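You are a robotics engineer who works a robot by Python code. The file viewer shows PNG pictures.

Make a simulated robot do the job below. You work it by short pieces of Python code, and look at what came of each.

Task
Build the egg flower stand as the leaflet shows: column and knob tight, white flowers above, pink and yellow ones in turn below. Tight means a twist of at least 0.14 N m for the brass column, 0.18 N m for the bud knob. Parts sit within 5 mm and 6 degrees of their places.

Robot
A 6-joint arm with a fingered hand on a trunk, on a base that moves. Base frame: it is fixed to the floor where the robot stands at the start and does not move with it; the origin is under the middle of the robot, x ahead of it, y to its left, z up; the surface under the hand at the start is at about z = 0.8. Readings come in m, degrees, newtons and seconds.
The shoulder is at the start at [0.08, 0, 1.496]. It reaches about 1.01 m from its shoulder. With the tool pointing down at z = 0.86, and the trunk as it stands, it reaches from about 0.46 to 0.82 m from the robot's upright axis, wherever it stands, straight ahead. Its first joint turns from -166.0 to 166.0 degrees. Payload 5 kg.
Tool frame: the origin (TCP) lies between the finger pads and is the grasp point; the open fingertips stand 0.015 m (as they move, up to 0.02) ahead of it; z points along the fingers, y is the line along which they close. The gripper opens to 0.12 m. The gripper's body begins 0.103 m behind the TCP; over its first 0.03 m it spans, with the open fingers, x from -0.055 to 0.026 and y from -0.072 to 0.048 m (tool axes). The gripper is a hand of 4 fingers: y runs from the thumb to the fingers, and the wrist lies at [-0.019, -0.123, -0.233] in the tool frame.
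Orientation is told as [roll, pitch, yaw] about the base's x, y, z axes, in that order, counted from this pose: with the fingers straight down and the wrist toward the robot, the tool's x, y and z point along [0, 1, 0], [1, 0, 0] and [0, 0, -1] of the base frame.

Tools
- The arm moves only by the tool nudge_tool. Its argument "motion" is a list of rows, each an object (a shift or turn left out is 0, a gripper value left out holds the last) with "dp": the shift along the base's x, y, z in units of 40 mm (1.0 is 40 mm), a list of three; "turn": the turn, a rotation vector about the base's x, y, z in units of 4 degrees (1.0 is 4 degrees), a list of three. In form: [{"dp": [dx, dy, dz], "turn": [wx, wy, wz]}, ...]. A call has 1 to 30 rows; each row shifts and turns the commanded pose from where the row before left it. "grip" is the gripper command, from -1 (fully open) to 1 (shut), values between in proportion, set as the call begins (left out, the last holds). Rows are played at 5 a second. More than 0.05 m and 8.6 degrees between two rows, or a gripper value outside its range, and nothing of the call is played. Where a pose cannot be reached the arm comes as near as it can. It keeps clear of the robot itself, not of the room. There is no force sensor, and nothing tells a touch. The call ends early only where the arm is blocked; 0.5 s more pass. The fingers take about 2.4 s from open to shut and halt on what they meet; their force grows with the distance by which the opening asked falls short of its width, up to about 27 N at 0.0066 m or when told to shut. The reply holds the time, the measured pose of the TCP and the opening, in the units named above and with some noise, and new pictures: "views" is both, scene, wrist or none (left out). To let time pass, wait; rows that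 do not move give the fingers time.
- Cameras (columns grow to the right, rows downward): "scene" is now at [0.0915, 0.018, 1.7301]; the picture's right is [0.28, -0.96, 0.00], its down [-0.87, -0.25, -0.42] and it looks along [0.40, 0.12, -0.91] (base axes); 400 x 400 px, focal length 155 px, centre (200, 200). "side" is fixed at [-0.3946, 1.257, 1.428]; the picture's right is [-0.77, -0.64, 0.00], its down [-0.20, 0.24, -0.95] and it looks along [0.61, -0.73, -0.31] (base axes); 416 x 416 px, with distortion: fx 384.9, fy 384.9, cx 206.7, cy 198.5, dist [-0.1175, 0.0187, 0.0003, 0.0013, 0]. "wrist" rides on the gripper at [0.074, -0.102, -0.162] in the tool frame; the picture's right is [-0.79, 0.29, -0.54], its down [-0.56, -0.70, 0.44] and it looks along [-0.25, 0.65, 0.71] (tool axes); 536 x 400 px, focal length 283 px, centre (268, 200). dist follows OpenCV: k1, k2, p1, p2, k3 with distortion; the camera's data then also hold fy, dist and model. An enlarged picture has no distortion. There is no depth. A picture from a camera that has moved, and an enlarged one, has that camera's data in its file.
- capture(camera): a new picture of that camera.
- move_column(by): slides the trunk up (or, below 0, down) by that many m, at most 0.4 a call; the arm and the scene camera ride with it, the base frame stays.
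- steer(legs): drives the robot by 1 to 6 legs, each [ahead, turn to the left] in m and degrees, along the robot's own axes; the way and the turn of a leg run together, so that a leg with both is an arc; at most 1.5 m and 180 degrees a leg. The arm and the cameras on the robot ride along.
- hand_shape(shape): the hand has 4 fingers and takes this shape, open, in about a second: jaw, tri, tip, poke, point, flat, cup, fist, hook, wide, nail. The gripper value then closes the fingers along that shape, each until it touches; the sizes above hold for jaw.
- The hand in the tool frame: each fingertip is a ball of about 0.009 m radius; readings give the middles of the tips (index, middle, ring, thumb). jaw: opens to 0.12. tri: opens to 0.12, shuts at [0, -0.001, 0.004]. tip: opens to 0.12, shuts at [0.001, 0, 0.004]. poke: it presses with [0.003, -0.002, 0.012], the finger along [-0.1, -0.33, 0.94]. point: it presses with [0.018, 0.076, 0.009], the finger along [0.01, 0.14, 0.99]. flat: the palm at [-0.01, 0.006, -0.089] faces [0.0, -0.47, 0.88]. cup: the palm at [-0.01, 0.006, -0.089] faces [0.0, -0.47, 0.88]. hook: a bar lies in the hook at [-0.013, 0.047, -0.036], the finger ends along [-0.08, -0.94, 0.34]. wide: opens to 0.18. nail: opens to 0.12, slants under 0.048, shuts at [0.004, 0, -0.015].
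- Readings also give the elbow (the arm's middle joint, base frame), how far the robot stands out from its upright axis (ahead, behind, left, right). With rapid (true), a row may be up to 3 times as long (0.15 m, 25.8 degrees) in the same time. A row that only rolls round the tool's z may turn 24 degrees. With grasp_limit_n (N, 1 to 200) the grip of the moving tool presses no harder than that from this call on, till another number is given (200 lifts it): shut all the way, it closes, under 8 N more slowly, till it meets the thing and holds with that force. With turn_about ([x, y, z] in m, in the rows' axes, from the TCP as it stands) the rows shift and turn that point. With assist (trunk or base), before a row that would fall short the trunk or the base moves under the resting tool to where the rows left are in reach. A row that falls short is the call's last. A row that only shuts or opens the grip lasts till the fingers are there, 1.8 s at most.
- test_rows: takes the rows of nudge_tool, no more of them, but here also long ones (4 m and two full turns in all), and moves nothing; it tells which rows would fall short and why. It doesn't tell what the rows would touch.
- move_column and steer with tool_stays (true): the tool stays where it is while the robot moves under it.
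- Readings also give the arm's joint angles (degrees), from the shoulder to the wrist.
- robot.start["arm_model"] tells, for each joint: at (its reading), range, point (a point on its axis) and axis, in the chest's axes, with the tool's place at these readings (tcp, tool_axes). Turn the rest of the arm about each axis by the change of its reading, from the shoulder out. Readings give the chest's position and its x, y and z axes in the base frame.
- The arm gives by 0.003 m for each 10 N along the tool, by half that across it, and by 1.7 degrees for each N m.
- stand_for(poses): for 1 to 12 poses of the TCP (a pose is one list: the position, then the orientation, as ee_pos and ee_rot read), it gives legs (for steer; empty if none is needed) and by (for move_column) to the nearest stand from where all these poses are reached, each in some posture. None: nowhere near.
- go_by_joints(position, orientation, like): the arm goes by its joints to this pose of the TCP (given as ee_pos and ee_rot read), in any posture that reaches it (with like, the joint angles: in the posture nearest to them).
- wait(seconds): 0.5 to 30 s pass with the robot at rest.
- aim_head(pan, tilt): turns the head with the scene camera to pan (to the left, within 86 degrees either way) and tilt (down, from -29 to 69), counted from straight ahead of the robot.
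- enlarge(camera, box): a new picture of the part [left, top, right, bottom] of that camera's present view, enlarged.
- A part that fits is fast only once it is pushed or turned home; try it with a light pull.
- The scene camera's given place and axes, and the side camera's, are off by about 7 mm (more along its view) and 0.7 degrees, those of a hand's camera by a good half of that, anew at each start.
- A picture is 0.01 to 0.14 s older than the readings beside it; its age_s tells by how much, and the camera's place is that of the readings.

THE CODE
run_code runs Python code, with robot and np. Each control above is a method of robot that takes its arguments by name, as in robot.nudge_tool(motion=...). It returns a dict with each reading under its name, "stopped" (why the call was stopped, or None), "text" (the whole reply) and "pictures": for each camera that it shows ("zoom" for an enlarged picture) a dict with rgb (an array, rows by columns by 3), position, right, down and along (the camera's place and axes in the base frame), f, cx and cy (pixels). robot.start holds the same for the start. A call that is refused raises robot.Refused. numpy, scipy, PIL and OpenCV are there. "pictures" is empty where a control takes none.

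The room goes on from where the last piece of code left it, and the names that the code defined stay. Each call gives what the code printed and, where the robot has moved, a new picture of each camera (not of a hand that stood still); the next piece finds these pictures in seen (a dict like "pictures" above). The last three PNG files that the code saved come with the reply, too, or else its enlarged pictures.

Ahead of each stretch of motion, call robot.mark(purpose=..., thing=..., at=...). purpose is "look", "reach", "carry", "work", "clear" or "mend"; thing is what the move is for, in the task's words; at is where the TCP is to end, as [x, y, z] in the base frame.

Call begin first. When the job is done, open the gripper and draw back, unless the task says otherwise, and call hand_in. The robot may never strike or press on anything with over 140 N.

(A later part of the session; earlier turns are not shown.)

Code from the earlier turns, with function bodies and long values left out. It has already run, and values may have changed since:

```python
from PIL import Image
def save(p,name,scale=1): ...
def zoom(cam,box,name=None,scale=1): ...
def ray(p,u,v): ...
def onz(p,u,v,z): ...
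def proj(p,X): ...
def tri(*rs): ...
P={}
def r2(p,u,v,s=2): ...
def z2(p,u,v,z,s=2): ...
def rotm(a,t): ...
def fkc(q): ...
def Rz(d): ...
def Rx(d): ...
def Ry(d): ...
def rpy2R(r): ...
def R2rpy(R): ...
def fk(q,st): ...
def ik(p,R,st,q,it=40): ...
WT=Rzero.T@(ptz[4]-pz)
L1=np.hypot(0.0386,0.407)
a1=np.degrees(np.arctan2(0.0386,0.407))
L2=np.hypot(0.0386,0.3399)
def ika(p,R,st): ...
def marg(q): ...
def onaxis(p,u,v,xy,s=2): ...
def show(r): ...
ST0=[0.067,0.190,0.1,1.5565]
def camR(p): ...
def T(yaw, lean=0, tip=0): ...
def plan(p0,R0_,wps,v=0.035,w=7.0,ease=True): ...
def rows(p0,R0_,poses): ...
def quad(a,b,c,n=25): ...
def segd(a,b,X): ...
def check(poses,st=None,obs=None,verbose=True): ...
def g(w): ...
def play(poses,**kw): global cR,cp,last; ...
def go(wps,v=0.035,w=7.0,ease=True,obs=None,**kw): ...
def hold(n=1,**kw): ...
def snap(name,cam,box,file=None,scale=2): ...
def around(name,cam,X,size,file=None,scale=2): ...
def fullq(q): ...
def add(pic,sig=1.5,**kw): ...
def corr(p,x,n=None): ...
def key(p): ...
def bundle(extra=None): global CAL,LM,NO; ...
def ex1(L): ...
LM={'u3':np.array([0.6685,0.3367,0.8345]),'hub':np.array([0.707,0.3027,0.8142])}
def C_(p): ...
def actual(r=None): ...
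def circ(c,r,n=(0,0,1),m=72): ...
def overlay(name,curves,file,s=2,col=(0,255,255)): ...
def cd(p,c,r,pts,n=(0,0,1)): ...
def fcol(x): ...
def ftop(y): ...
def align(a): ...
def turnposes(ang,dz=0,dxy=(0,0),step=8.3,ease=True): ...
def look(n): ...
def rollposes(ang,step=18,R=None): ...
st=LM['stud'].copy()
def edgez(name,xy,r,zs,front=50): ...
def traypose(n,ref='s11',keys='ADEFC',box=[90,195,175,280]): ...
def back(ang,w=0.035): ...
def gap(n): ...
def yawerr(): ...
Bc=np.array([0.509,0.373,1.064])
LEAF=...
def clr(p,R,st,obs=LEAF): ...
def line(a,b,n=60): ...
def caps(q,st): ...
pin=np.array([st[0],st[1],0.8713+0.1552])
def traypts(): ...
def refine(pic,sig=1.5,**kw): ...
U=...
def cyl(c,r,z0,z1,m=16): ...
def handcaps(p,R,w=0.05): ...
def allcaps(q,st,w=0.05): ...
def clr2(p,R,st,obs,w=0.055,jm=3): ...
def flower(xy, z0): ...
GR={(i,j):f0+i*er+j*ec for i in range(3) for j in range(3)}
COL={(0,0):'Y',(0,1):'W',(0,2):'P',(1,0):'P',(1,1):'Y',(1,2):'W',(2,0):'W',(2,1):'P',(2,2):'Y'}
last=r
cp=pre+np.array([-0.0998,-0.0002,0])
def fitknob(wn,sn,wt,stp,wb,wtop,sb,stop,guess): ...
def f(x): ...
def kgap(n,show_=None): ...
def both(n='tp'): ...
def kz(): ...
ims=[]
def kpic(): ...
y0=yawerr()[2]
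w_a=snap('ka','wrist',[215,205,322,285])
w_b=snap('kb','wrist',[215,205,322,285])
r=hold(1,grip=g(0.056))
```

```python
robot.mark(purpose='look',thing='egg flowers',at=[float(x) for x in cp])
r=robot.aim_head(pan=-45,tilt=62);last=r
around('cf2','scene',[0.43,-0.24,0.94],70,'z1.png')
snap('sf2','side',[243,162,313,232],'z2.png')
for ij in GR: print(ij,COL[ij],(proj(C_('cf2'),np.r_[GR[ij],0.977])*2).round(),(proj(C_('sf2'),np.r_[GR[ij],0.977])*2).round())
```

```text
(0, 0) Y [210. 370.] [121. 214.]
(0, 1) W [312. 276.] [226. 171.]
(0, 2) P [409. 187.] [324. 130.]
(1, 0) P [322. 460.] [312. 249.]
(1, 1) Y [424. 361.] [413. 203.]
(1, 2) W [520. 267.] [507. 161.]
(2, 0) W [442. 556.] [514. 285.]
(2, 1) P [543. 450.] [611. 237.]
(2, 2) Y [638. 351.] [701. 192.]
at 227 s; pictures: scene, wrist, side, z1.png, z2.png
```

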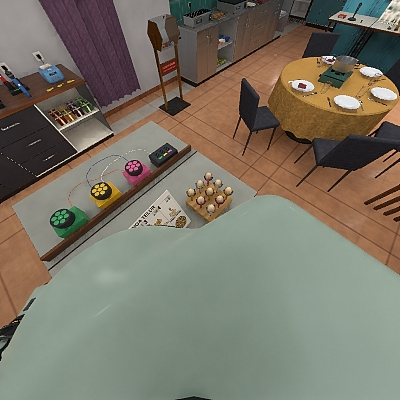

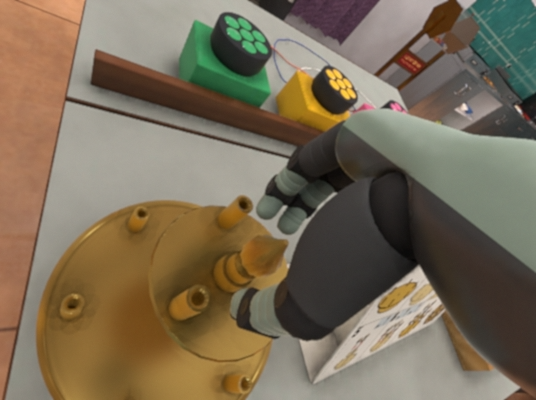

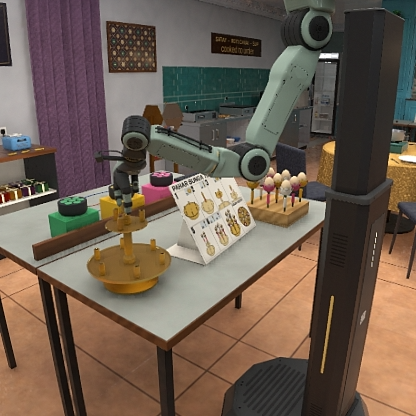

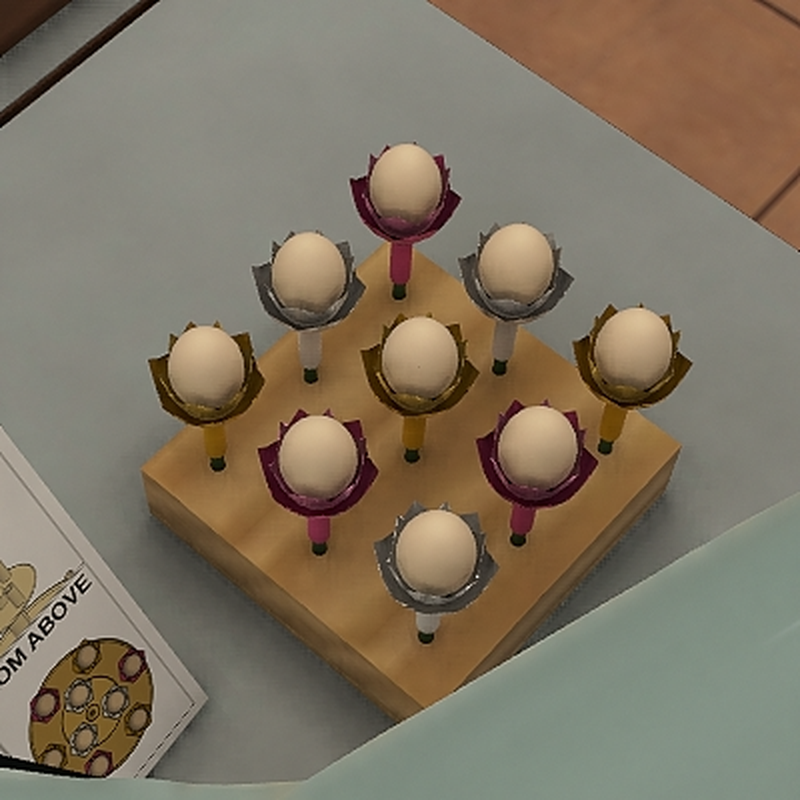

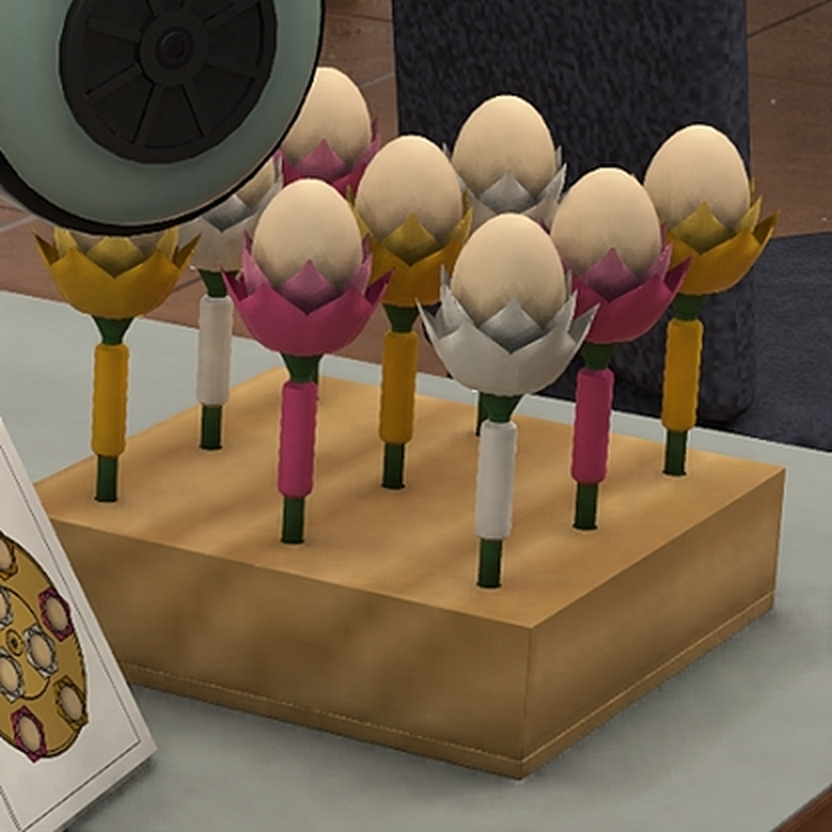

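```python
hs={(0,0):((218,465),(105,499)),(0,1):((311,377),(210,447)),(1,0):((319,549),(292,541)),(1,1):((412,456),(392,487)),(2,0):((426,637),(489,586)),(2,1):((518,540),(585,527)),(2,2):((605,448),(674,473))}
HP={}
for ij,(a_,b_) in hs.items():
    X,e=tri(r2(C_('cf2'),*a_),r2(C_('sf2'),*b_));HP[ij]=X;print(ij,X,e)
Am=np.array([[1,i,j] for i,j in HP]);co_=np.linalg.lstsq(Am,np.array(list(HP.values())),rcond=None)[0];print(co_)
GR={(i,j):(np.array([1,i,j])@co_)[:2] for i in range(3) for j in range(3)};ZB=np.mean([v[2] for v in HP.values()]);print(ZB)
eggs={(0,0):(206,367),(0,1):(309,272),(0,2):(405,183),(1,0):(319,457),(1,1):(421,357),(1,2):(517,263),(2,0):(436,552),(2,1):(537,447),(2,2):(634,347)}
for ij,q in eggs.items(): print(ij,GR[ij],onaxis(C_('cf2'),*q,GR[ij]))
for n,q,w in [('top',(512,213),0),('mid',(510,283),113),('tips',(507,303),184),('slv top',(497,425),37),('slv bot',(492,536),37)]:
    r_=onaxis(C_('sf2'),*q,GR[2,0]);print(n,r_,w*r_[1])
```

```text
(0, 0) [ 0.508  -0.1566  0.861 ] [0.0004, 0.0004]
(0, 1) [ 0.5116 -0.2391  0.8609] [0.0005, 0.0005]
(1, 0) [ 0.4259 -0.1599  0.861 ] [0.0005, 0.0005]
(1, 1) [ 0.43   -0.243   0.8602] [0.0004, 0.0004]
(2, 0) [ 0.344  -0.1638  0.8606] [0.0005, 0.0005]
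(2, 1) [ 0.3475 -0.2459  0.8609] [0.0004, 0.0004]
(2, 2) [ 0.3513 -0.3282  0.8608] [0.0004, 0.0004]
[[ 0.508  -0.1567  0.8609]
 [-0.082  -0.0034 -0.0001]
 [ 0.0037 -0.0824 -0.0001]]
0.8607740021576059
(0, 0) [ 0.508  -0.1567] (np.float64(0.9751), np.float64(0.5414), -0.0007)
(0, 1) [ 0.5117 -0.2391] (np.float64(0.9757), np.float64(0.557), -0.0005)
(0, 2) [ 0.5154 -0.3215] (np.float64(0.9755), np.float64(0.573), -0.0011)
(1, 0) [ 0.426  -0.1602] (np.float64(0.975), np.float64(0.5264), -0.0001)
(1, 1) [ 0.4297 -0.2426] (np.float64(0.9755), np.float64(0.5421), -0.0003)
(1, 2) [ 0.4334 -0.3249] (np.float64(0.9755), np.float64(0.558), -0.0005)
(2, 0) [ 0.3439 -0.1636] (np.float64(0.9752), np.float64(0.5113), -0.0009)
(2, 1) [ 0.3476 -0.246 ] (np.float64(0.9746), np.float64(0.5275), -0.0012)
(2, 2) [ 0.3514 -0.3284] (np.float64(0.9758), np.float64(0.5428), -0.0006)
top (np.float64(1.0035), np.float64(0.3606), -0.0) 0.0
mid (np.float64(0.9773), np.float64(0.3623), 0.0009) 40.9399
tips (np.float64(0.9697), np.float64(0.3629), 0.0003) 66.7736
slv top (np.float64(0.9232), np.float64(0.3661), -0.0004) 13.5457
slv bot (np.float64(0.8802), np.float64(0.369), 0.0004) 13.653
at 227 s; pictures: none, as the robot has not moved
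```

```python
from scipy.spatial import cKDTree
import time
ZB=0.8608;GH=0.1242;STEM=0.036
dU=Rz(-1.3)
for k in ('U0','U1','U2'): LM[k]=np.r_[st[:2],0]+dU@(LM[k]-np.r_[st[:2],0])
def flower(xy,z0):
    hs_=np.arange(0,0.143,0.006);rs=np.interp(hs_,[0,0.018,0.02,0.062,0.075,0.085,0.097,0.109,0.118,0.128,0.137,0.142],[.004,.004,.007,.007,.009,.022,.028,.033,.025,.018,.011,.002])
    return np.vstack([circ([xy[0],xy[1],z0+h_],r_,m=max(5,int(r_*900))) for h_,r_ in zip(hs_,rs)])
def disc(c,r,z,d=0.008): return np.vstack([circ([c[0],c[1],z],x,m=max(4,int(6.3*x/d))) for x in np.arange(0.002,r+1e-6,(r-0.002)/int(r/d))])
def box(x0,x1,y0,y1,z,d=0.012): return np.array([[x,y,z] for x in np.arange(x0,x1,d) for y in np.arange(y0,y1,d)])
FIX=np.vstack([LEAF,quad(Bc+np.array([0.005,-.05,-.04]),np.array([0.56,0.31,0.8]),np.array([0.39,0.29,0.8]),15),disc(st,0.135,0.876),disc(st,0.066,1.0),cyl(st,0.017,0.87,1.02),cyl(st,0.016,1.02,1.06),cyl(st,0.007,1.06,1.081),
   box(0.305,0.55,-0.365,-0.12,ZB),box(0.80,1.05,-0.5,0.72,0.93,0.02),box(0.18,0.8,-0.55,0.75,0.8,0.025)]+[cyl(LM[k],0.008,0.87,0.907,8) for k in 'ABCDEF']+[cyl(LM[k],0.008,1.0,1.036,8) for k in U])
INBLOCK=set(GR);PLACED={}
def world(skip=None):
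    return cKDTree(np.vstack([FIX]+[flower(GR[k],ZB) for k in INBLOCK if k!=skip]+[flower(LM[k],LM[k][2]) for k in PLACED if k!=skip]))
def handpts(w):
    c=handcaps(np.zeros(3),np.eye(3),w);c['hand']=(WT,np.array([-0.018,-0.07,-0.165]),0.045);c['cam']=(np.array([0.074,-0.102,-0.162]),np.array([0.08,-0.11,-0.18]),0.024);c['cam2']=(np.array([0.08,-0.11,-0.18]),np.array([0,-0.09,-0.19]),0.015)
    X=[];r=[];nm=[]
    for k,(a_,b_,r_) in c.items():
        n=max(2,int(np.linalg.norm(a_-b_)/(0.8*r_))+1);X+=list(np.linspace(a_,b_,n));r+=[r_]*n;nm+=[k]*n
    return np.array(X),np.array(r),nm
def ik1(p,R):
    s=[q for q in ika(p,R,ST0) if q[4]<0];return s[0] if s else None
def armpts(p,R,q):
    sh=np.array([ST0[0]+0.08,ST0[1],ST0[3]]);b=np.radians(ST0[2]-q[0]);hd=np.array([np.cos(b),np.sin(b),0]);zz=np.array([0,0,1.])
    t=np.radians(q[1]+a1);el=sh+L1*(np.sin(t)*hd-np.cos(t)*zz);w=p+R@WT;t=np.radians(q[1]+q[2]);fd=np.sin(t)*hd-np.cos(t)*zz
    return np.vstack([w-np.linspace(0,0.3,10)[:,None]*fd,el,el*0.8+sh*0.2]),np.array([0.055]+[0.046]*9+[0.063,0.06]),['wrist']+['fore']*9+['elbow','upper']
FH=np.r_[np.linspace(-STEM,0.07,12),0.09,0.1,0.112,0.122];FR=np.r_[[0.005]*6,[0.008]*6,0.022,0.032,0.029,0.021]
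def evalposes(poses,tree,hp,carry=None):
    # carry: rotation of the tool at the grasp (flower upright), flower rides along
    ds=[];ms=[];nms=[]
    for p,R in poses:
        q=ik1(p,R)
        if q is None: ds.append(0.1);ms.append(-30);nms.append('reach');continue
        ms.append(min(marg(q),q[2]-22,-q[4]-12))
        Xa,ra,na=armpts(p,R,q);X=np.vstack([p+hp[0]@R.T,Xa]);r_=np.r_[hp[1],ra];nm=hp[2]+na
        if carry is not None:
            X=np.vstack([X,p+(FH-GH)[:,None]*(R@carry.T)[:,2]]);r_=np.r_[r_,FR];nm=nm+['flower']*len(FH)
        d=tree.query(X,distance_upper_bound=0.2)[0]-r_;i=d.argmin();ds.append(min(d[i],0.1));nms.append(nm[i])
    return np.array(ds),np.array(ms),nms
def route(p0,o0,p1,o1,init,tree,hp,carry=None,want=0.035,iters=500,seed=0,d0=None):
    # o=(yaw,lean,tip); init: list of [x,y,z,yaw]
    rng=np.random.default_rng(seed);x=np.array(init,float);n=len(x)
    def wps(x): return [(w[:3],T(w[3],*(np.array(o0[1:])+(np.array(o1[1:])-o0[1:])*(i+1)/(n+1)))) for i,w in enumerate(x)]+[(p1,T(*o1))]
    e0=evalposes([(p0,T(*o0)),(p1,T(*o1))],tree,hp,carry)[0]
    def cost(x):
        ps=plan(p0,T(*o0),wps(x),0.035,8,False);d,m,_=evalposes(ps,tree,hp,carry)
        pp=np.array([p0]+[a_ for a_,b_ in ps]);s0=np.linalg.norm(pp[1:]-p0,axis=1);s1=np.linalg.norm(pp[1:]-p1,axis=1)
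        wnt=np.minimum(want,np.minimum(e0[0]+0.3*s0,e0[1]+0.3*s1));v=np.diff(pp,axis=0)
        return np.linalg.norm(v,axis=1).sum()+0.002*np.abs(np.diff(np.r_[o0[0],x[:,3],o1[0]])).sum()+30*np.maximum(wnt-d,0).sum()+0.05*np.maximum(4-m,0).sum()+30*(np.diff(v,axis=0)**2).sum()
    c=cost(x)
    for it in range(iters):
        s=0.035*(1-it/iters)+0.004;y=x.copy();i=rng.integers(n);y[i]+=rng.normal(size=4)*[s,s,s,s*300]*(rng.random(4)<0.7)
        cy=cost(y)
        if cy<c:x,c=y,cy
    return wps(x),x
def report(ps,tree,hp,carry=None):
    d,m,nm=evalposes(ps,tree,hp,carry);print('rows',len(ps),'min clear',round(d.min(),3),nm[d.argmin()],'at',d.argmin(),'joint margin',round(m.min(),1),'at',m.argmin(),'\n ',(d*1000).astype(int));return d.min(),m.min()
HO=handpts(0.056);HC=handpts(0.04)
def options(xy,z,dzs,tree,ln,tp,yaws):
    out=[]
    for yaw in yaws:
        d,m,nm=evalposes([(np.r_[xy,z+dz],T(yaw,ln,tp)) for dz in dzs],tree,HO)
        if m.min()>3: out.append((yaw,int(d.min()*1000),int(m.min())))
    return out
for ln,tp in ((0,0),(0,8)):
    print(ln,tp)
    for ij in ((2,0),(1,2),(0,1)): print(ij,options(GR[ij],ZB+GH,(0,0.06,0.18),world(ij),ln,tp,range(-120,31,10)))
    for k in U: print(k,options(LM[k][:2],1.036+GH,(0,0.055),world(),ln,tp,range(-30,131,10)))
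```

```text
0 0
(2, 0) [(-90, 8, 4), (-80, 6, 7), (-70, 6, 7), (-60, 8, 7), (-50, 10, 8), (-40, 12, 7), (-30, 8, 5)]
(1, 2) [(-120, 14, 6), (-110, 10, 9), (-100, 8, 13), (-90, 7, 16), (-80, 7, 18), (-70, 9, 19), (-60, 12, 20), (-50, 16, 20), (-40, 12, 19), (-30, 8, 17), (-20, 7, 15), (-10, 5, 12), (0, 6, 9), (10, 6, 6)]
(0, 1) [(-110, 7, 3), (-100, 5, 7), (-90, 7, 11), (-80, 6, 14), (-70, 6, 16), (-60, 8, 17), (-50, 10, 18), (-40, 14, 18), (-30, 14, 17), (-20, 10, 15), (-10, 7, 13), (0, 6, 10), (10, 7, 7), (20, 8, 4)]
U0 [(0, 64, 3), (10, 65, 5), (20, 65, 7), (30, 66, 9), (40, 68, 9), (50, 70, 9), (60, 73, 9), (70, 76, 8), (80, 79, 6), (90, 77, 4)]
U1 [(20, 73, 4), (30, 76, 6), (40, 79, 7), (50, 76, 8), (60, 73, 8), (70, 71, 7), (80, 68, 6), (90, 67, 4)]
U2 [(40, 64, 3), (50, 64, 3)]
0 8
(2, 0) [(-110, 10, 3), (-100, 10, 8), (-90, 11, 7), (-80, 10, 5), (-70, 9, 4), (-60, 11, 4), (-50, 13, 5), (-40, 14, 7), (-30, 11, 10), (-20, 10, 9), (-10, 9, 5)]
(1, 2) [(-120, 12, 10), (-110, 8, 15), (-100, 5, 19), (-90, 4, 23), (-80, 5, 26), (-70, 6, 28), (-60, 10, 28), (-50, 15, 28), (-40, 14, 26), (-30, 11, 24), (-20, 8, 21), (-10, 5, 17), (0, 4, 13), (10, 4, 9), (20, 6, 5)]
(0, 1) [(-120, 11, 3), (-110, 8, 8), (-100, 5, 12), (-90, 4, 17), (-80, 5, 21), (-70, 6, 24), (-60, 10, 26), (-50, 13, 27), (-40, 17, 27), (-30, 12, 25), (-20, 8, 23), (-10, 5, 19), (0, 4, 16), (10, 4, 12), (20, 6, 7), (30, 10, 3)]
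U0 [(-10, 60, 5), (0, 59, 9), (10, 60, 12), (20, 60, 15), (30, 61, 17), (40, 63, 18), (50, 65, 18), (60, 68, 17), (70, 71, 15), (80, 74, 13), (90, 77, 10), (100, 79, 6)]
U1 [(0, 73, 4), (10, 75, 8), (20, 78, 11), (30, 78, 14), (40, 75, 16), (50, 72, 16), (60, 69, 16), (70, 66, 15), (80, 64, 13), (90, 62, 11), (100, 60, 8), (110, 60, 4)]
U2 [(0, 74, 3), (10, 72, 6), (20, 70, 9), (30, 70, 11), (40, 69, 10), (50, 69, 11), (60, 70, 11), (70, 69, 10), (80, 69, 7), (90, 69, 4)]
at 227 s; pictures: none, as the robot has not moved
```

```python
tr=world();p1=np.r_[GR[2,0],1.035]
cR=T(-28.0);print(R2rpy(cR),last['ee_rot'])
t0=time.time()
lift=[(cp+[0,0,0.03],T(-22)),(cp+[0.003,0,0.05],T(-16))]
w_,x=route(lift[-1][0],(-16,0,0),p1,(-42,0,0),[[0.58,0.44,1.13,-10],[0.62,0.15,1.14,-15],[0.48,-0.1,1.12,-35]],tr,HO,iters=400)
print(x,time.time()-t0)
ps=plan(cp,cR,lift+w_,0.042,7.5);report(ps,tr,HO)
print(robot.test_rows(motion=rows(cp,cR,ps[:30]))['text'])
```

```text
[  0.   0. -28.] [-0.1, -0.3, -28.5]
[[  0.4677   0.4343   1.1186 -15.8228]
 [  0.4757   0.2272   1.1101 -30.1739]
 [  0.4079  -0.0003   1.0698 -33.9087]] 17.440803050994873
rows 24 min clear 0.013 t1 at 0 joint margin 4.1 at 4 
  [ 13  22  26  41  74  64  43  39  38  36  35  35  37  43  53  66  79  91 100  72  50  36  31  31]
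would fall short: row 16, 17, 18, 19, 20, 21, 22, 23, 24 (row 16: the arm would meet the robot's body; short by 0.018 m and 0.0 degrees; another posture of the arm reaches the last pose; with assist the robot looks for a place from which the rows are in reach)
fingertips at the last pose, as now bent (base frame): [[0.379, -0.18, 1.031], [0.364, -0.196, 1.03], [0.316, -0.182, 1.101], [0.316, -0.138, 1.032]]
at 227 s; pictures: scene, wrist, side
```

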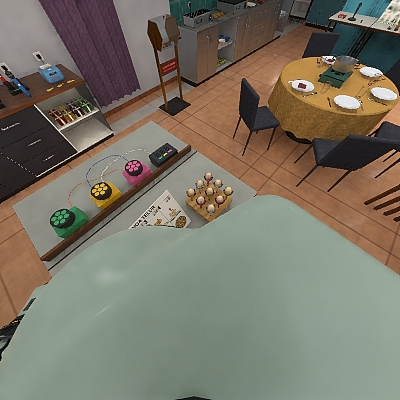

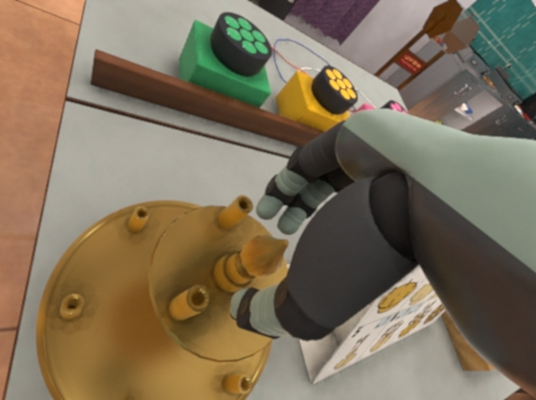

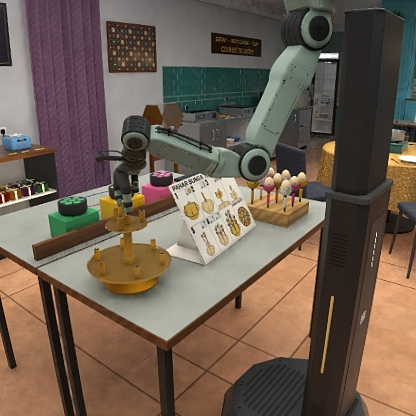

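```python
print([ik1(*p)[:2].round() for p in ps[12:]])
_ev=evalposes
def evalposes(poses,tree,hp,carry=None):
    d,m,nm=_ev(poses,tree,hp,carry)
    for i,(p,R) in enumerate(poses):
        if m[i]>-20:
            w=p+R@WT-[ST0[0]+0.08,ST0[1],ST0[3]];D=np.linalg.norm(w);b=np.arccos(np.clip((D*D-L1*L1-L2*L2)/(2*L1*L2),-1,1))
            th=np.arctan2(np.hypot(w[0],w[1]),-w[2])-np.arctan2(L2*np.sin(b),L1+L2*np.cos(b))
            ex_=L1*np.sin(th)*w[0]/np.hypot(w[0],w[1]);m[i]=min(m[i],(ex_+0.045)*200)
    return d,m,nm
print([round(float(evalposes([p],tr,HO)[1][0]),1) for p in ps[12:]])
w_,x=route(lift[-1][0],(-16,0,0),p1,(-42,0,0),[[0.52,0.44,1.13,-16],[0.54,0.18,1.13,-25],[0.46,-0.06,1.11,-35]],tr,HO,iters=300,want=0.045)
print(x)
ps=plan(cp,cR,lift+w_,0.042,7.5);report(ps,tr,HO)
print(robot.test_rows(motion=rows(cp,cR,ps[:29]+[(np.r_[GR[2,0],ZB+GH],T(-42))]))['text'])
```

```text
[array([ -9., -12.]), array([ -1., -14.]), array([  8., -16.]), array([ 17., -18.]), array([ 27., -18.]), array([ 37., -18.]), array([ 44., -16.]), array([ 51., -14.]), array([ 58., -12.]), array([63., -9.]), array([66., -8.]), array([67., -7.])]
[-0.1, -3.4, -6.2, -7.7, -7.3, -5.1, -2.1, 1.0, 3.9, 6.4, 7.8, 8.3]
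[[  0.472    0.4661   1.1239 -14.8483]
 [  0.5017   0.2139   1.1311 -16.1921]
 [  0.3864  -0.0938   1.0796 -16.9603]]
rows 27 min clear 0.013 t1 at 0 joint margin 3.9 at 16 
  [ 12  21  27  43  77  75  54  48  50  51  51  51  51  50  49  53  61  73  86 100  95  76  61  51  42  34  31]
every row is in reach
fingertips at the last pose, as now bent (base frame): [[0.379, -0.18, 0.981], [0.364, -0.196, 0.98], [0.316, -0.182, 1.051], [0.316, -0.137, 0.982]]
at 227 s; pictures: scene, wrist, side
```

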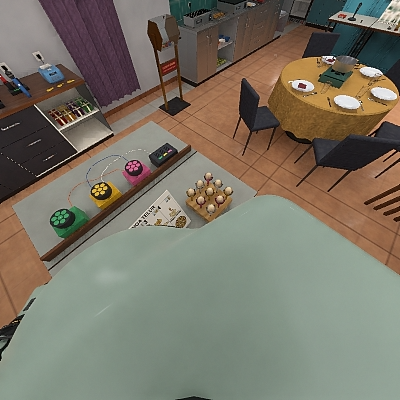

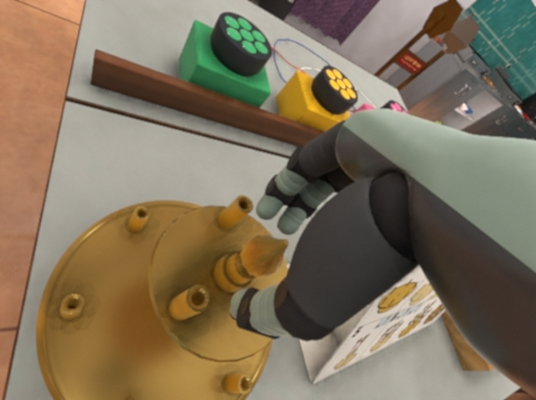

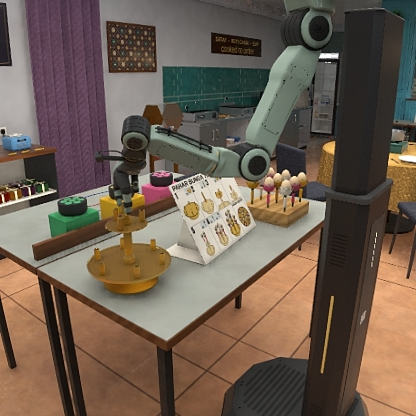

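```python
robot.mark(purpose='reach',thing='white egg flower',at=[float(GR[2,0][0]),float(GR[2,0][1]),ZB+GH])
r=play(ps)
a,R=actual();print(a-cp,r['fingertips'])
snap('w30','wrist',[100,130,421,370],'z1.png')
snap('s30','side',[243,140,323,220],'z2.png')
def eggc(xy,z0): return np.r_[xy,z0+0.1145]
overlay('w30',[circ(np.r_[GR[k],ZB],0.0045) for k in GR]+[np.r_[GR[k],ZB+0.1425] for k in GR]+[circ(np.r_[GR[k],ZB+0.109],0.0333) for k in GR],'z1.png')
```

```text
t 233.3 stop None pos [0.3461, -0.1638, 1.0349] rot [-0.2, -0.2, -42.0] err mm [ 2.2 -0.2 -0.1] deg [-0.28 -0.01 -0.  ] w 0.0563 chest z 1.5572
[ 0.0019 -0.0002 -0.0004] [[0.0111, 0.0374, 0.0039], [-0.0108, 0.0376, 0.0057], [-0.0325, -0.0073, -0.0665], [-0.0004, -0.0381, 0.0037]]
at 233 s; pictures: scene, wrist, side, z2.png, z1.png
```

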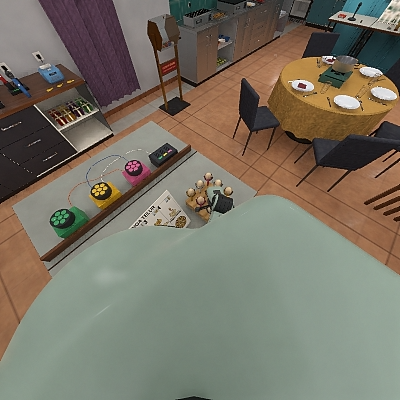

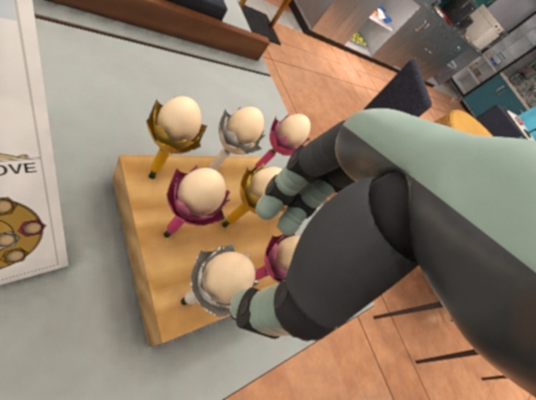

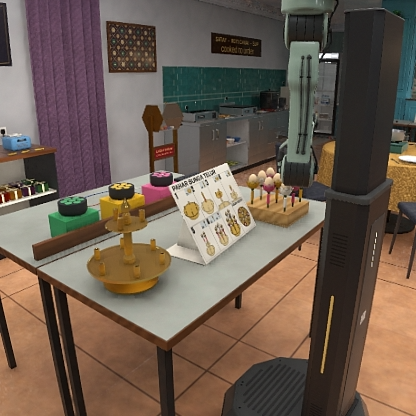

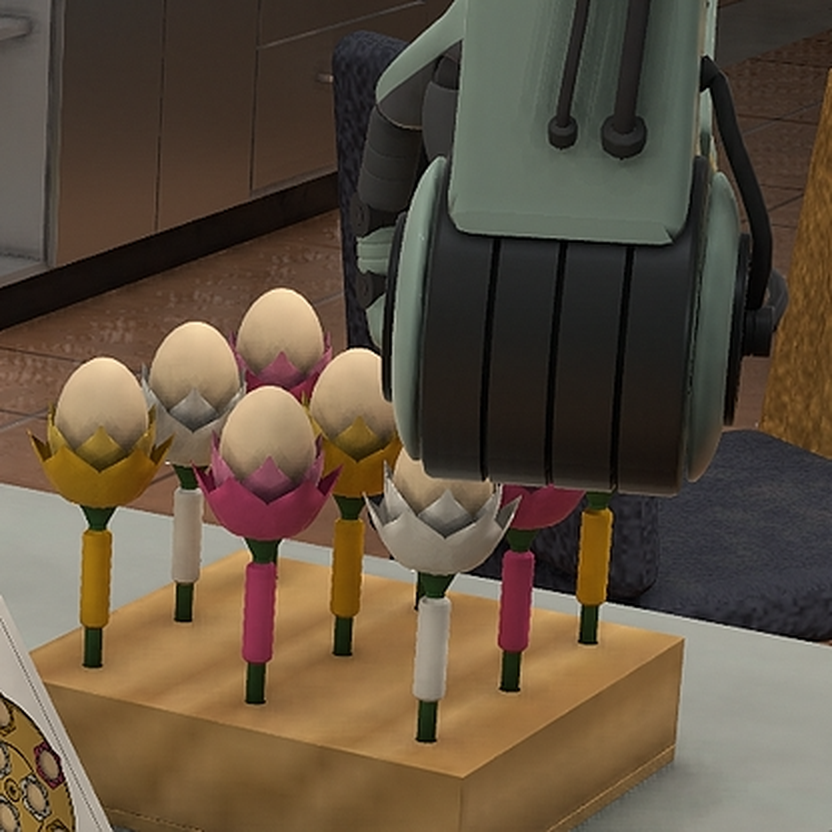

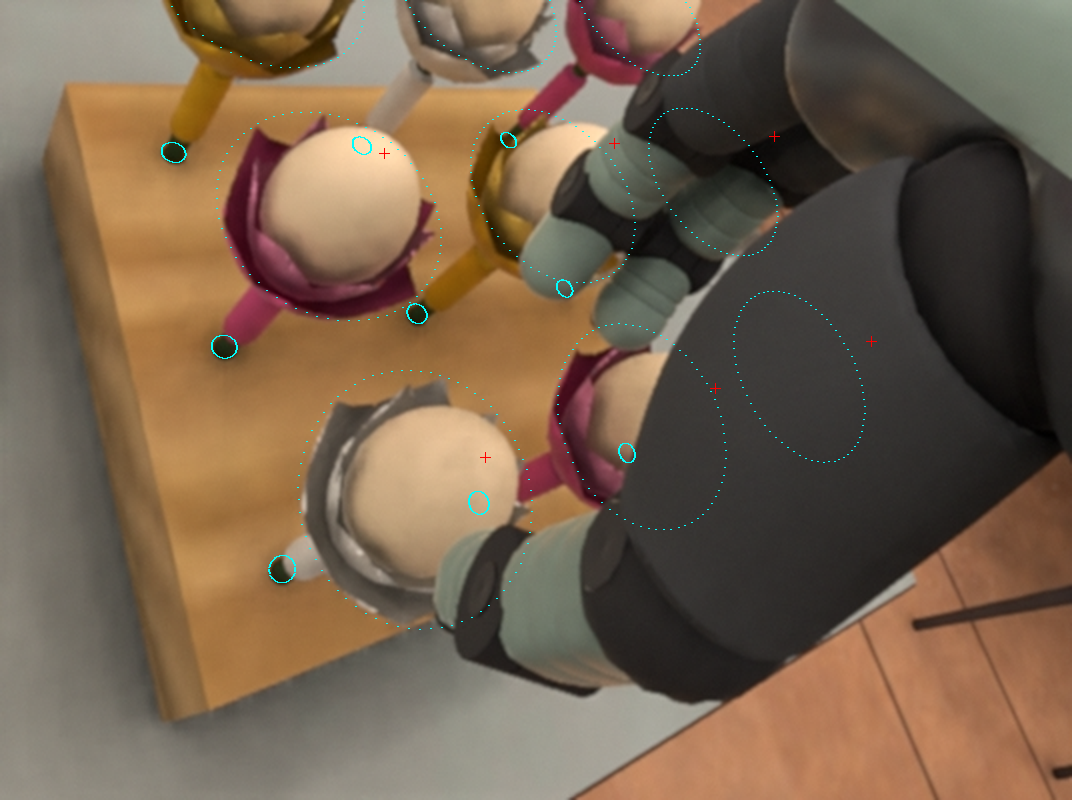

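```python
cp=cp+[0.001,0,0]
r=go([(np.r_[GR[2,0],ZB+GH],T(-42))],v=0.018)
print(actual()[0]-cp)
snap('w31','wrist',[160,170,348,310],'z2.png')
r=hold(1,grip=1,grasp_limit_n=10)
a,R=actual();print(a-cp,r['fingertips'])
snap('w32','wrist',[160,170,348,310],'z1.png')
```

```text
n 5 clear (np.float64(0.17), 4, 'fing') margin 24.4 last q [ 67.  -9. 117.  16. -74. -25.]
t 234.6 stop None pos [0.3435, -0.1636, 0.9848] rot [-0.4, -0.2, -42.0] err mm [-0.4  0.  -0.2] deg [-0.43  0.12 -0.  ] w 0.0563 chest z 1.5572
[-0.0006 -0.0004  0.0003]
t 235.7 stop None pos [0.3436, -0.1636, 0.9852] rot [-0.4, -0.3, -42.0] err mm [-0.3  0.   0.2] deg [-0.5   0.04 -0.  ] w 0.045 chest z 1.5572
[-0.0005 -0.0004  0.0007] [[0.0103, 0.0288, 0.0055], [-0.011, 0.0305, 0.003], [-0.0325, -0.0073, -0.0665], [0.0, -0.0348, 0.0023]]
at 236 s; pictures: scene, wrist, side, z2.png, z1.png
```

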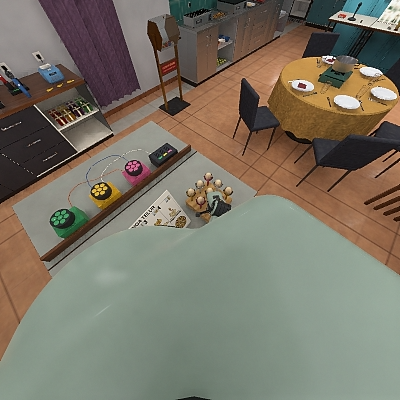

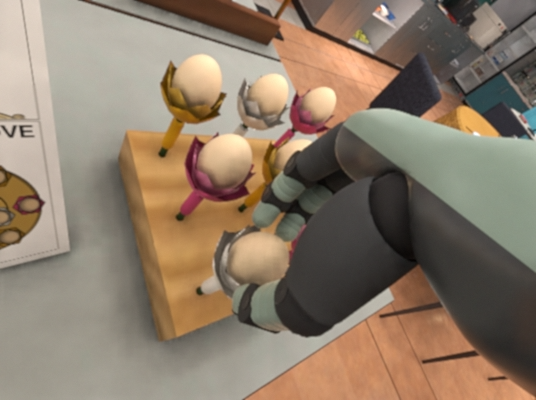

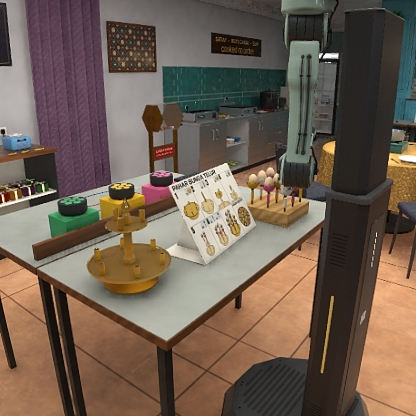

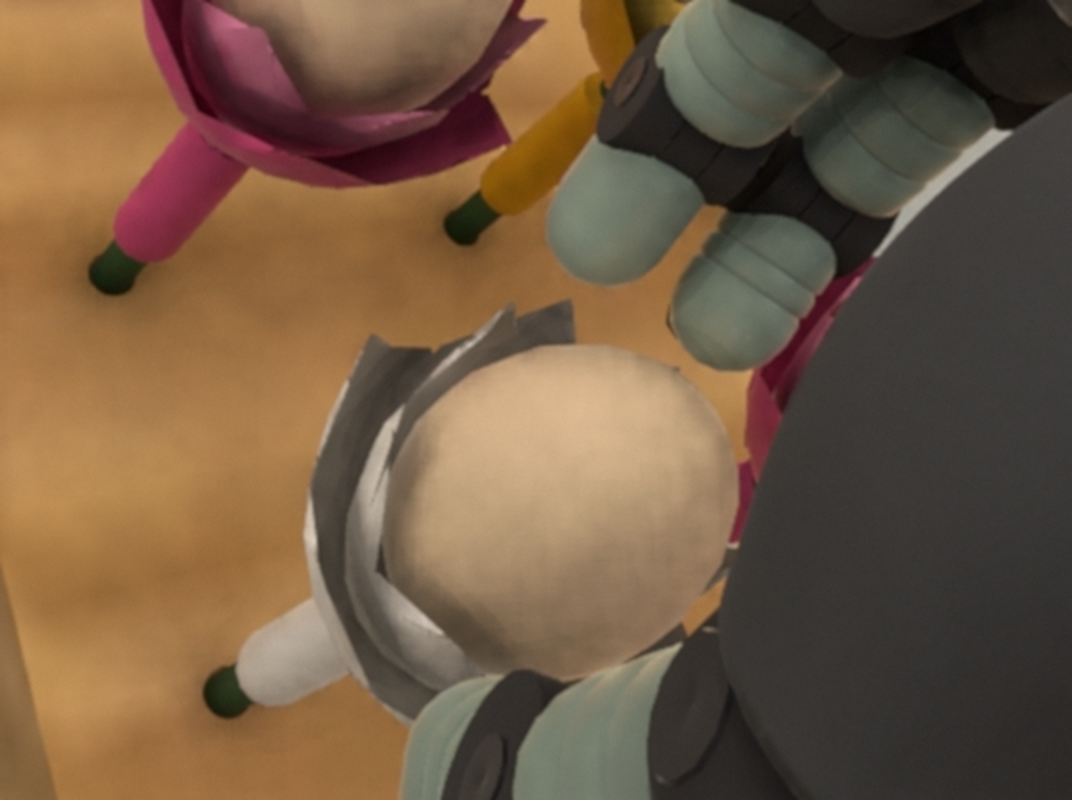

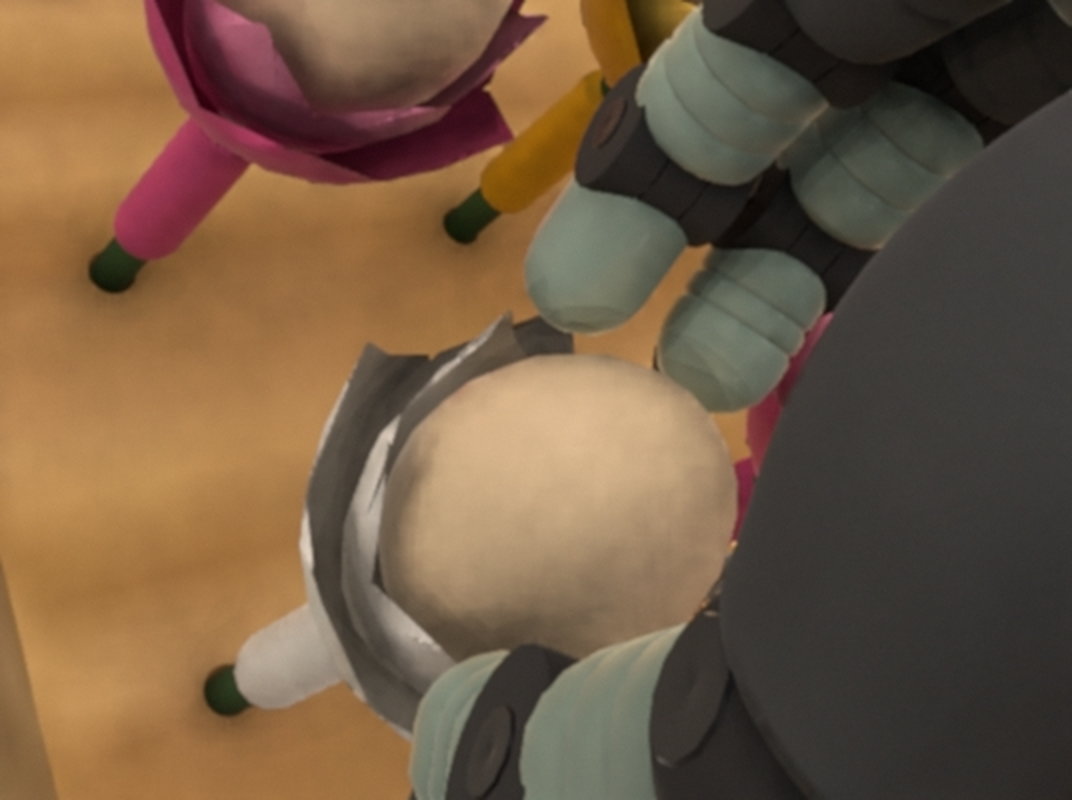

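```python
robot.mark(purpose='carry',thing='white egg flower',at=[float(LM['U1'][0]),float(LM['U1'][1]),1.036+GH])
snap('s32','side',[268,170,312,214])
r=go([(cp+[0,0,0.015],cR)],v=0.006)
a,R=actual();print(a-cp,r['fingertips'])
snap('w33','wrist',[160,170,348,310],'z1.png')
snap('s33','side',[268,170,312,214])
Image.fromarray(np.hstack([np.asarray(P[k]['rgb']) for k in ('s32','s33')]).astype(np.uint8)).save('z2.png')
```

```text
n 5 clear (np.float64(0.171), 0, 'fing') margin 28.1 last q [ 67.  -8. 119.  15. -77. -24.]
t 237.2 stop None pos [0.3455, -0.163, 1.0004] rot [-0.4, -0.3, -42.0] err mm [1.6 0.6 0.4] deg [-0.5   0.04 -0.  ] w 0.0229 chest z 1.5572
[ 0.0008 -0.0003  0.0007] [[0.0111, 0.0207, 0.0048], [-0.0105, 0.0197, 0.0051], [-0.0325, -0.0073, -0.0665], [0.0003, -0.0233, 0.0042]]
at 237 s; pictures: scene, wrist, side, z1.png, z2.png
```

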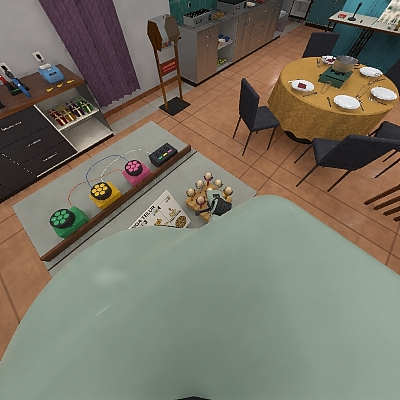

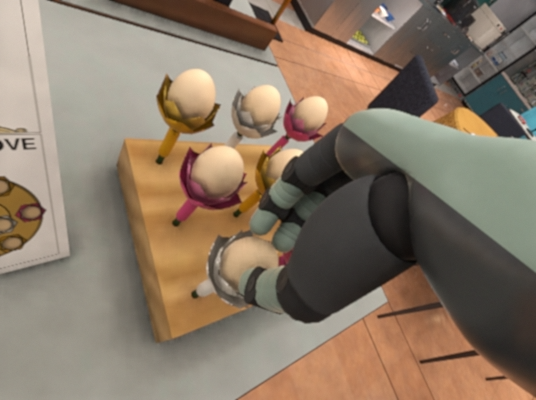

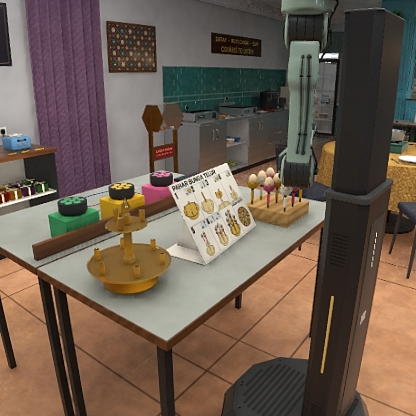

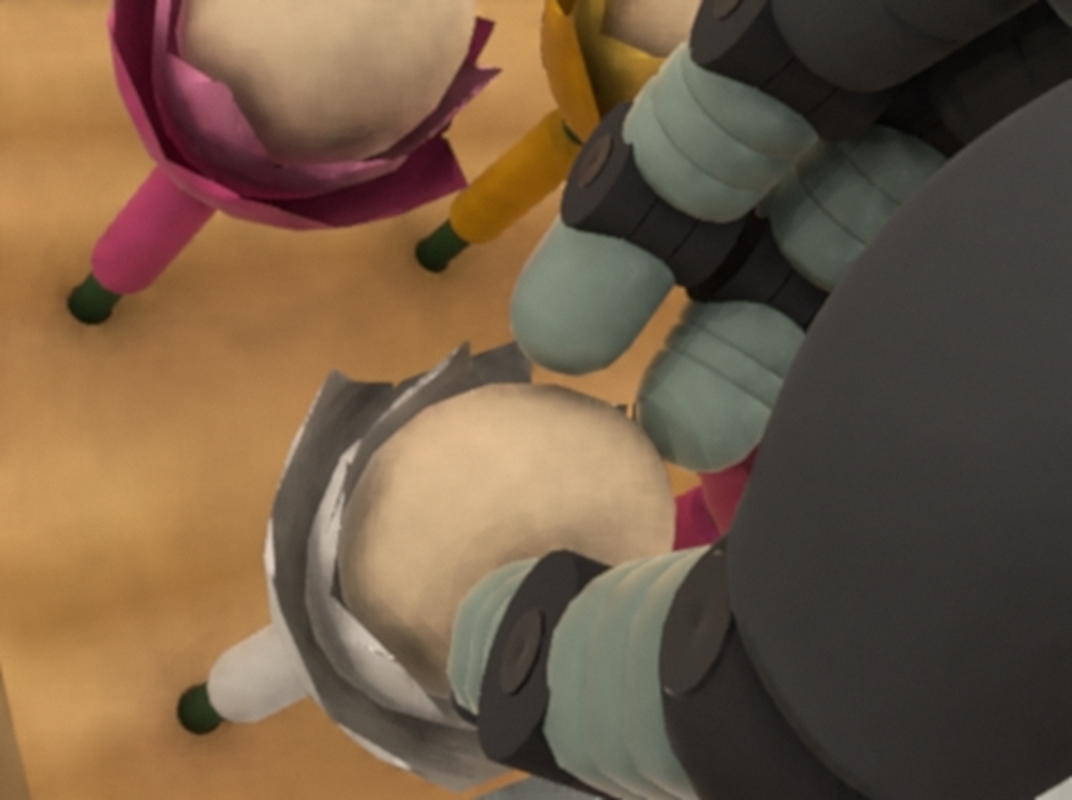

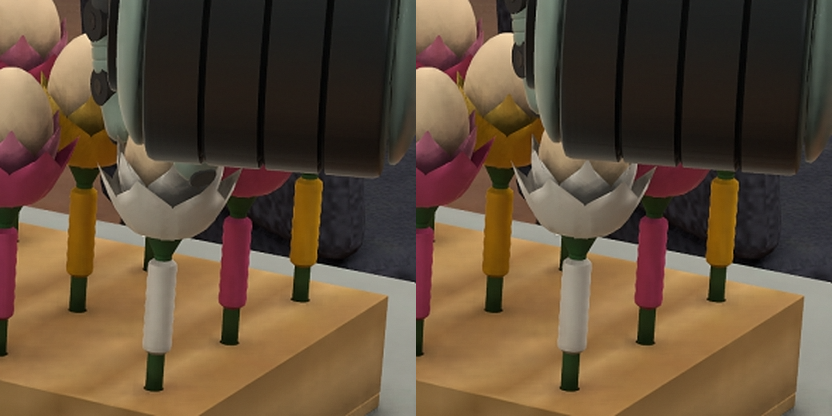

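```python
robot.mark(purpose='mend',thing='white egg flower',at=[float(GR[2,0][0]),float(GR[2,0][1]),0.990])
r=play([(cp,cR),(cp+[0,0,-0.002],cR),(cp+[0,0,-0.006],cR),(np.r_[GR[2,0],0.990],cR)],grip=g(0.047));print(r['fingertips'])
r=hold(1,grip=1,grasp_limit_n=12);print(r['fingertips'])
r=hold(2);print(r['fingertips'])
a,R=actual();print(a-cp)
snap('w34','wrist',[160,170,348,310],'z1.png')
```

```text
t 238.8 stop None pos [0.345, -0.1634, 0.9903] rot [-0.4, -0.2, -42.0] err mm [1.1 0.2 0.3] deg [-0.43  0.12 -0.  ] w 0.0463 chest z 1.5572
[[0.0115, 0.0333, 0.004], [-0.0107, 0.0332, 0.005], [-0.0325, -0.0073, -0.0665], [0.0001, -0.0342, 0.0028]]
t 240.0 stop None pos [0.3449, -0.1632, 0.9907] rot [-0.4, -0.3, -42.0] err mm [1.  0.4 0.7] deg [-0.5   0.04 -0.  ] w 0.0379 chest z 1.5572
[[0.0109, 0.0239, 0.0047], [-0.0115, 0.028, 0.0041], [-0.0325, -0.0073, -0.0665], [-0.0001, -0.0308, 0.0033]]
t 240.6 stop None pos [0.3438, -0.1625, 0.9902] rot [-0.4, -0.3, -42.0] err mm [-0.1  1.1  0.2] deg [-0.5   0.04 -0.  ] w 0.036 chest z 1.5572
[[0.011, 0.0233, 0.0034], [-0.0107, 0.0267, 0.0042], [-0.0326, -0.008, -0.0718], [0.0003, -0.0267, 0.003]]
[-0.0005  0.0002  0.0006]
at 241 s; pictures: scene, wrist, side, z1.png
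```

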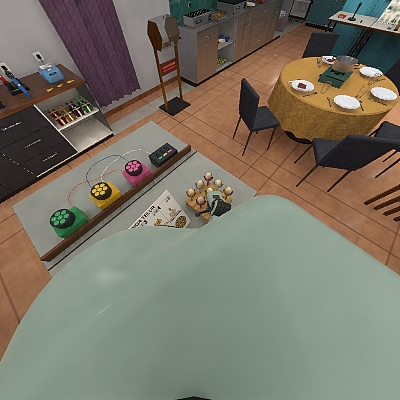

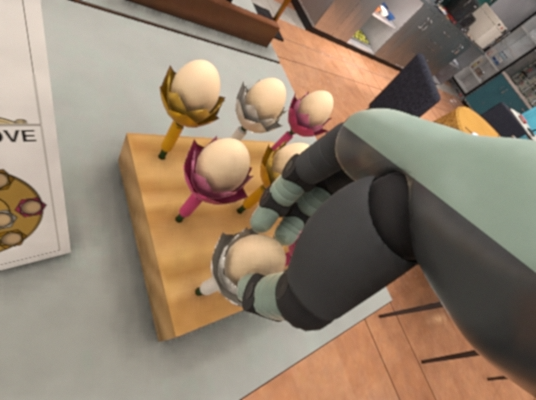

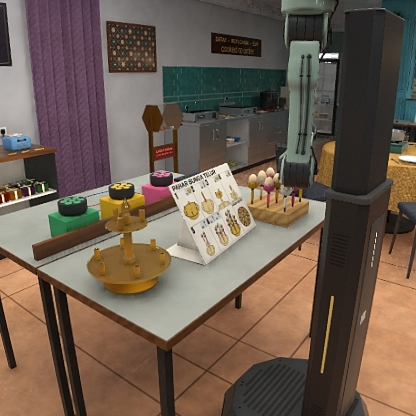

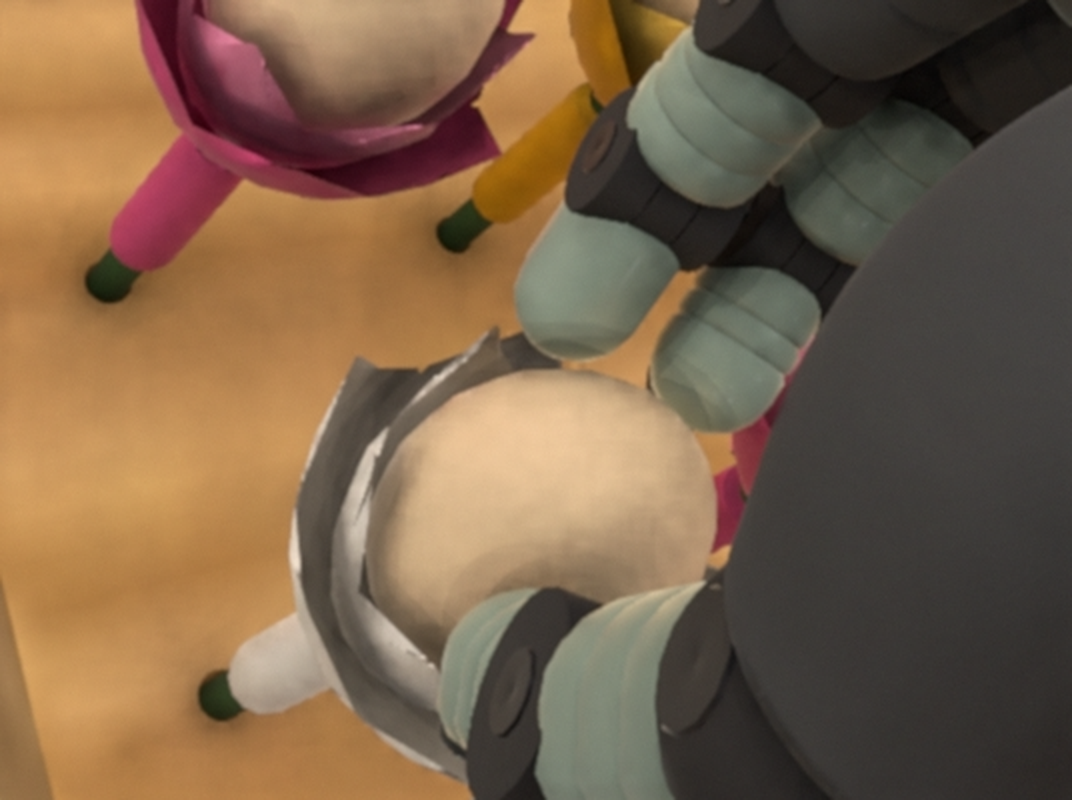

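```python
robot.mark(purpose='carry',thing='white egg flower',at=[float(LM['U1'][0]),float(LM['U1'][1]),1.036+GH])
snap('s32','side',[268,170,312,214])
r=go([(cp+[0,0,0.012],cR)],v=0.005)
a,R=actual();print(a-cp,r['fingertips'])
snap('w35','wrist',[160,170,348,310],'z1.png')
snap('s33','side',[268,170,312,214])
Image.fromarray(np.hstack([np.asarray(P[k]['rgb']) for k in ('s32','s33')]).astype(np.uint8)).save('z2.png')
```

```text
n 5 clear (np.float64(0.173), 0, 'fing') margin 27.8 last q [ 67.  -8. 119.  15. -77. -24.]
t 242.1 stop None pos [0.3424, -0.1636, 1.0027] rot [-0.4, -0.3, -42.0] err mm [-1.5  0.   0.7] deg [-0.5   0.04 -0.  ] w 0.0185 chest z 1.5572
[-0.0015 -0.0003  0.0007] [[0.0112, 0.0178, 0.005], [-0.0113, 0.0194, 0.0053], [-0.0331, -0.0086, -0.0649], [0.0003, -0.0214, 0.0042]]
at 242 s; pictures: scene, wrist, side, z1.png, z2.png
```

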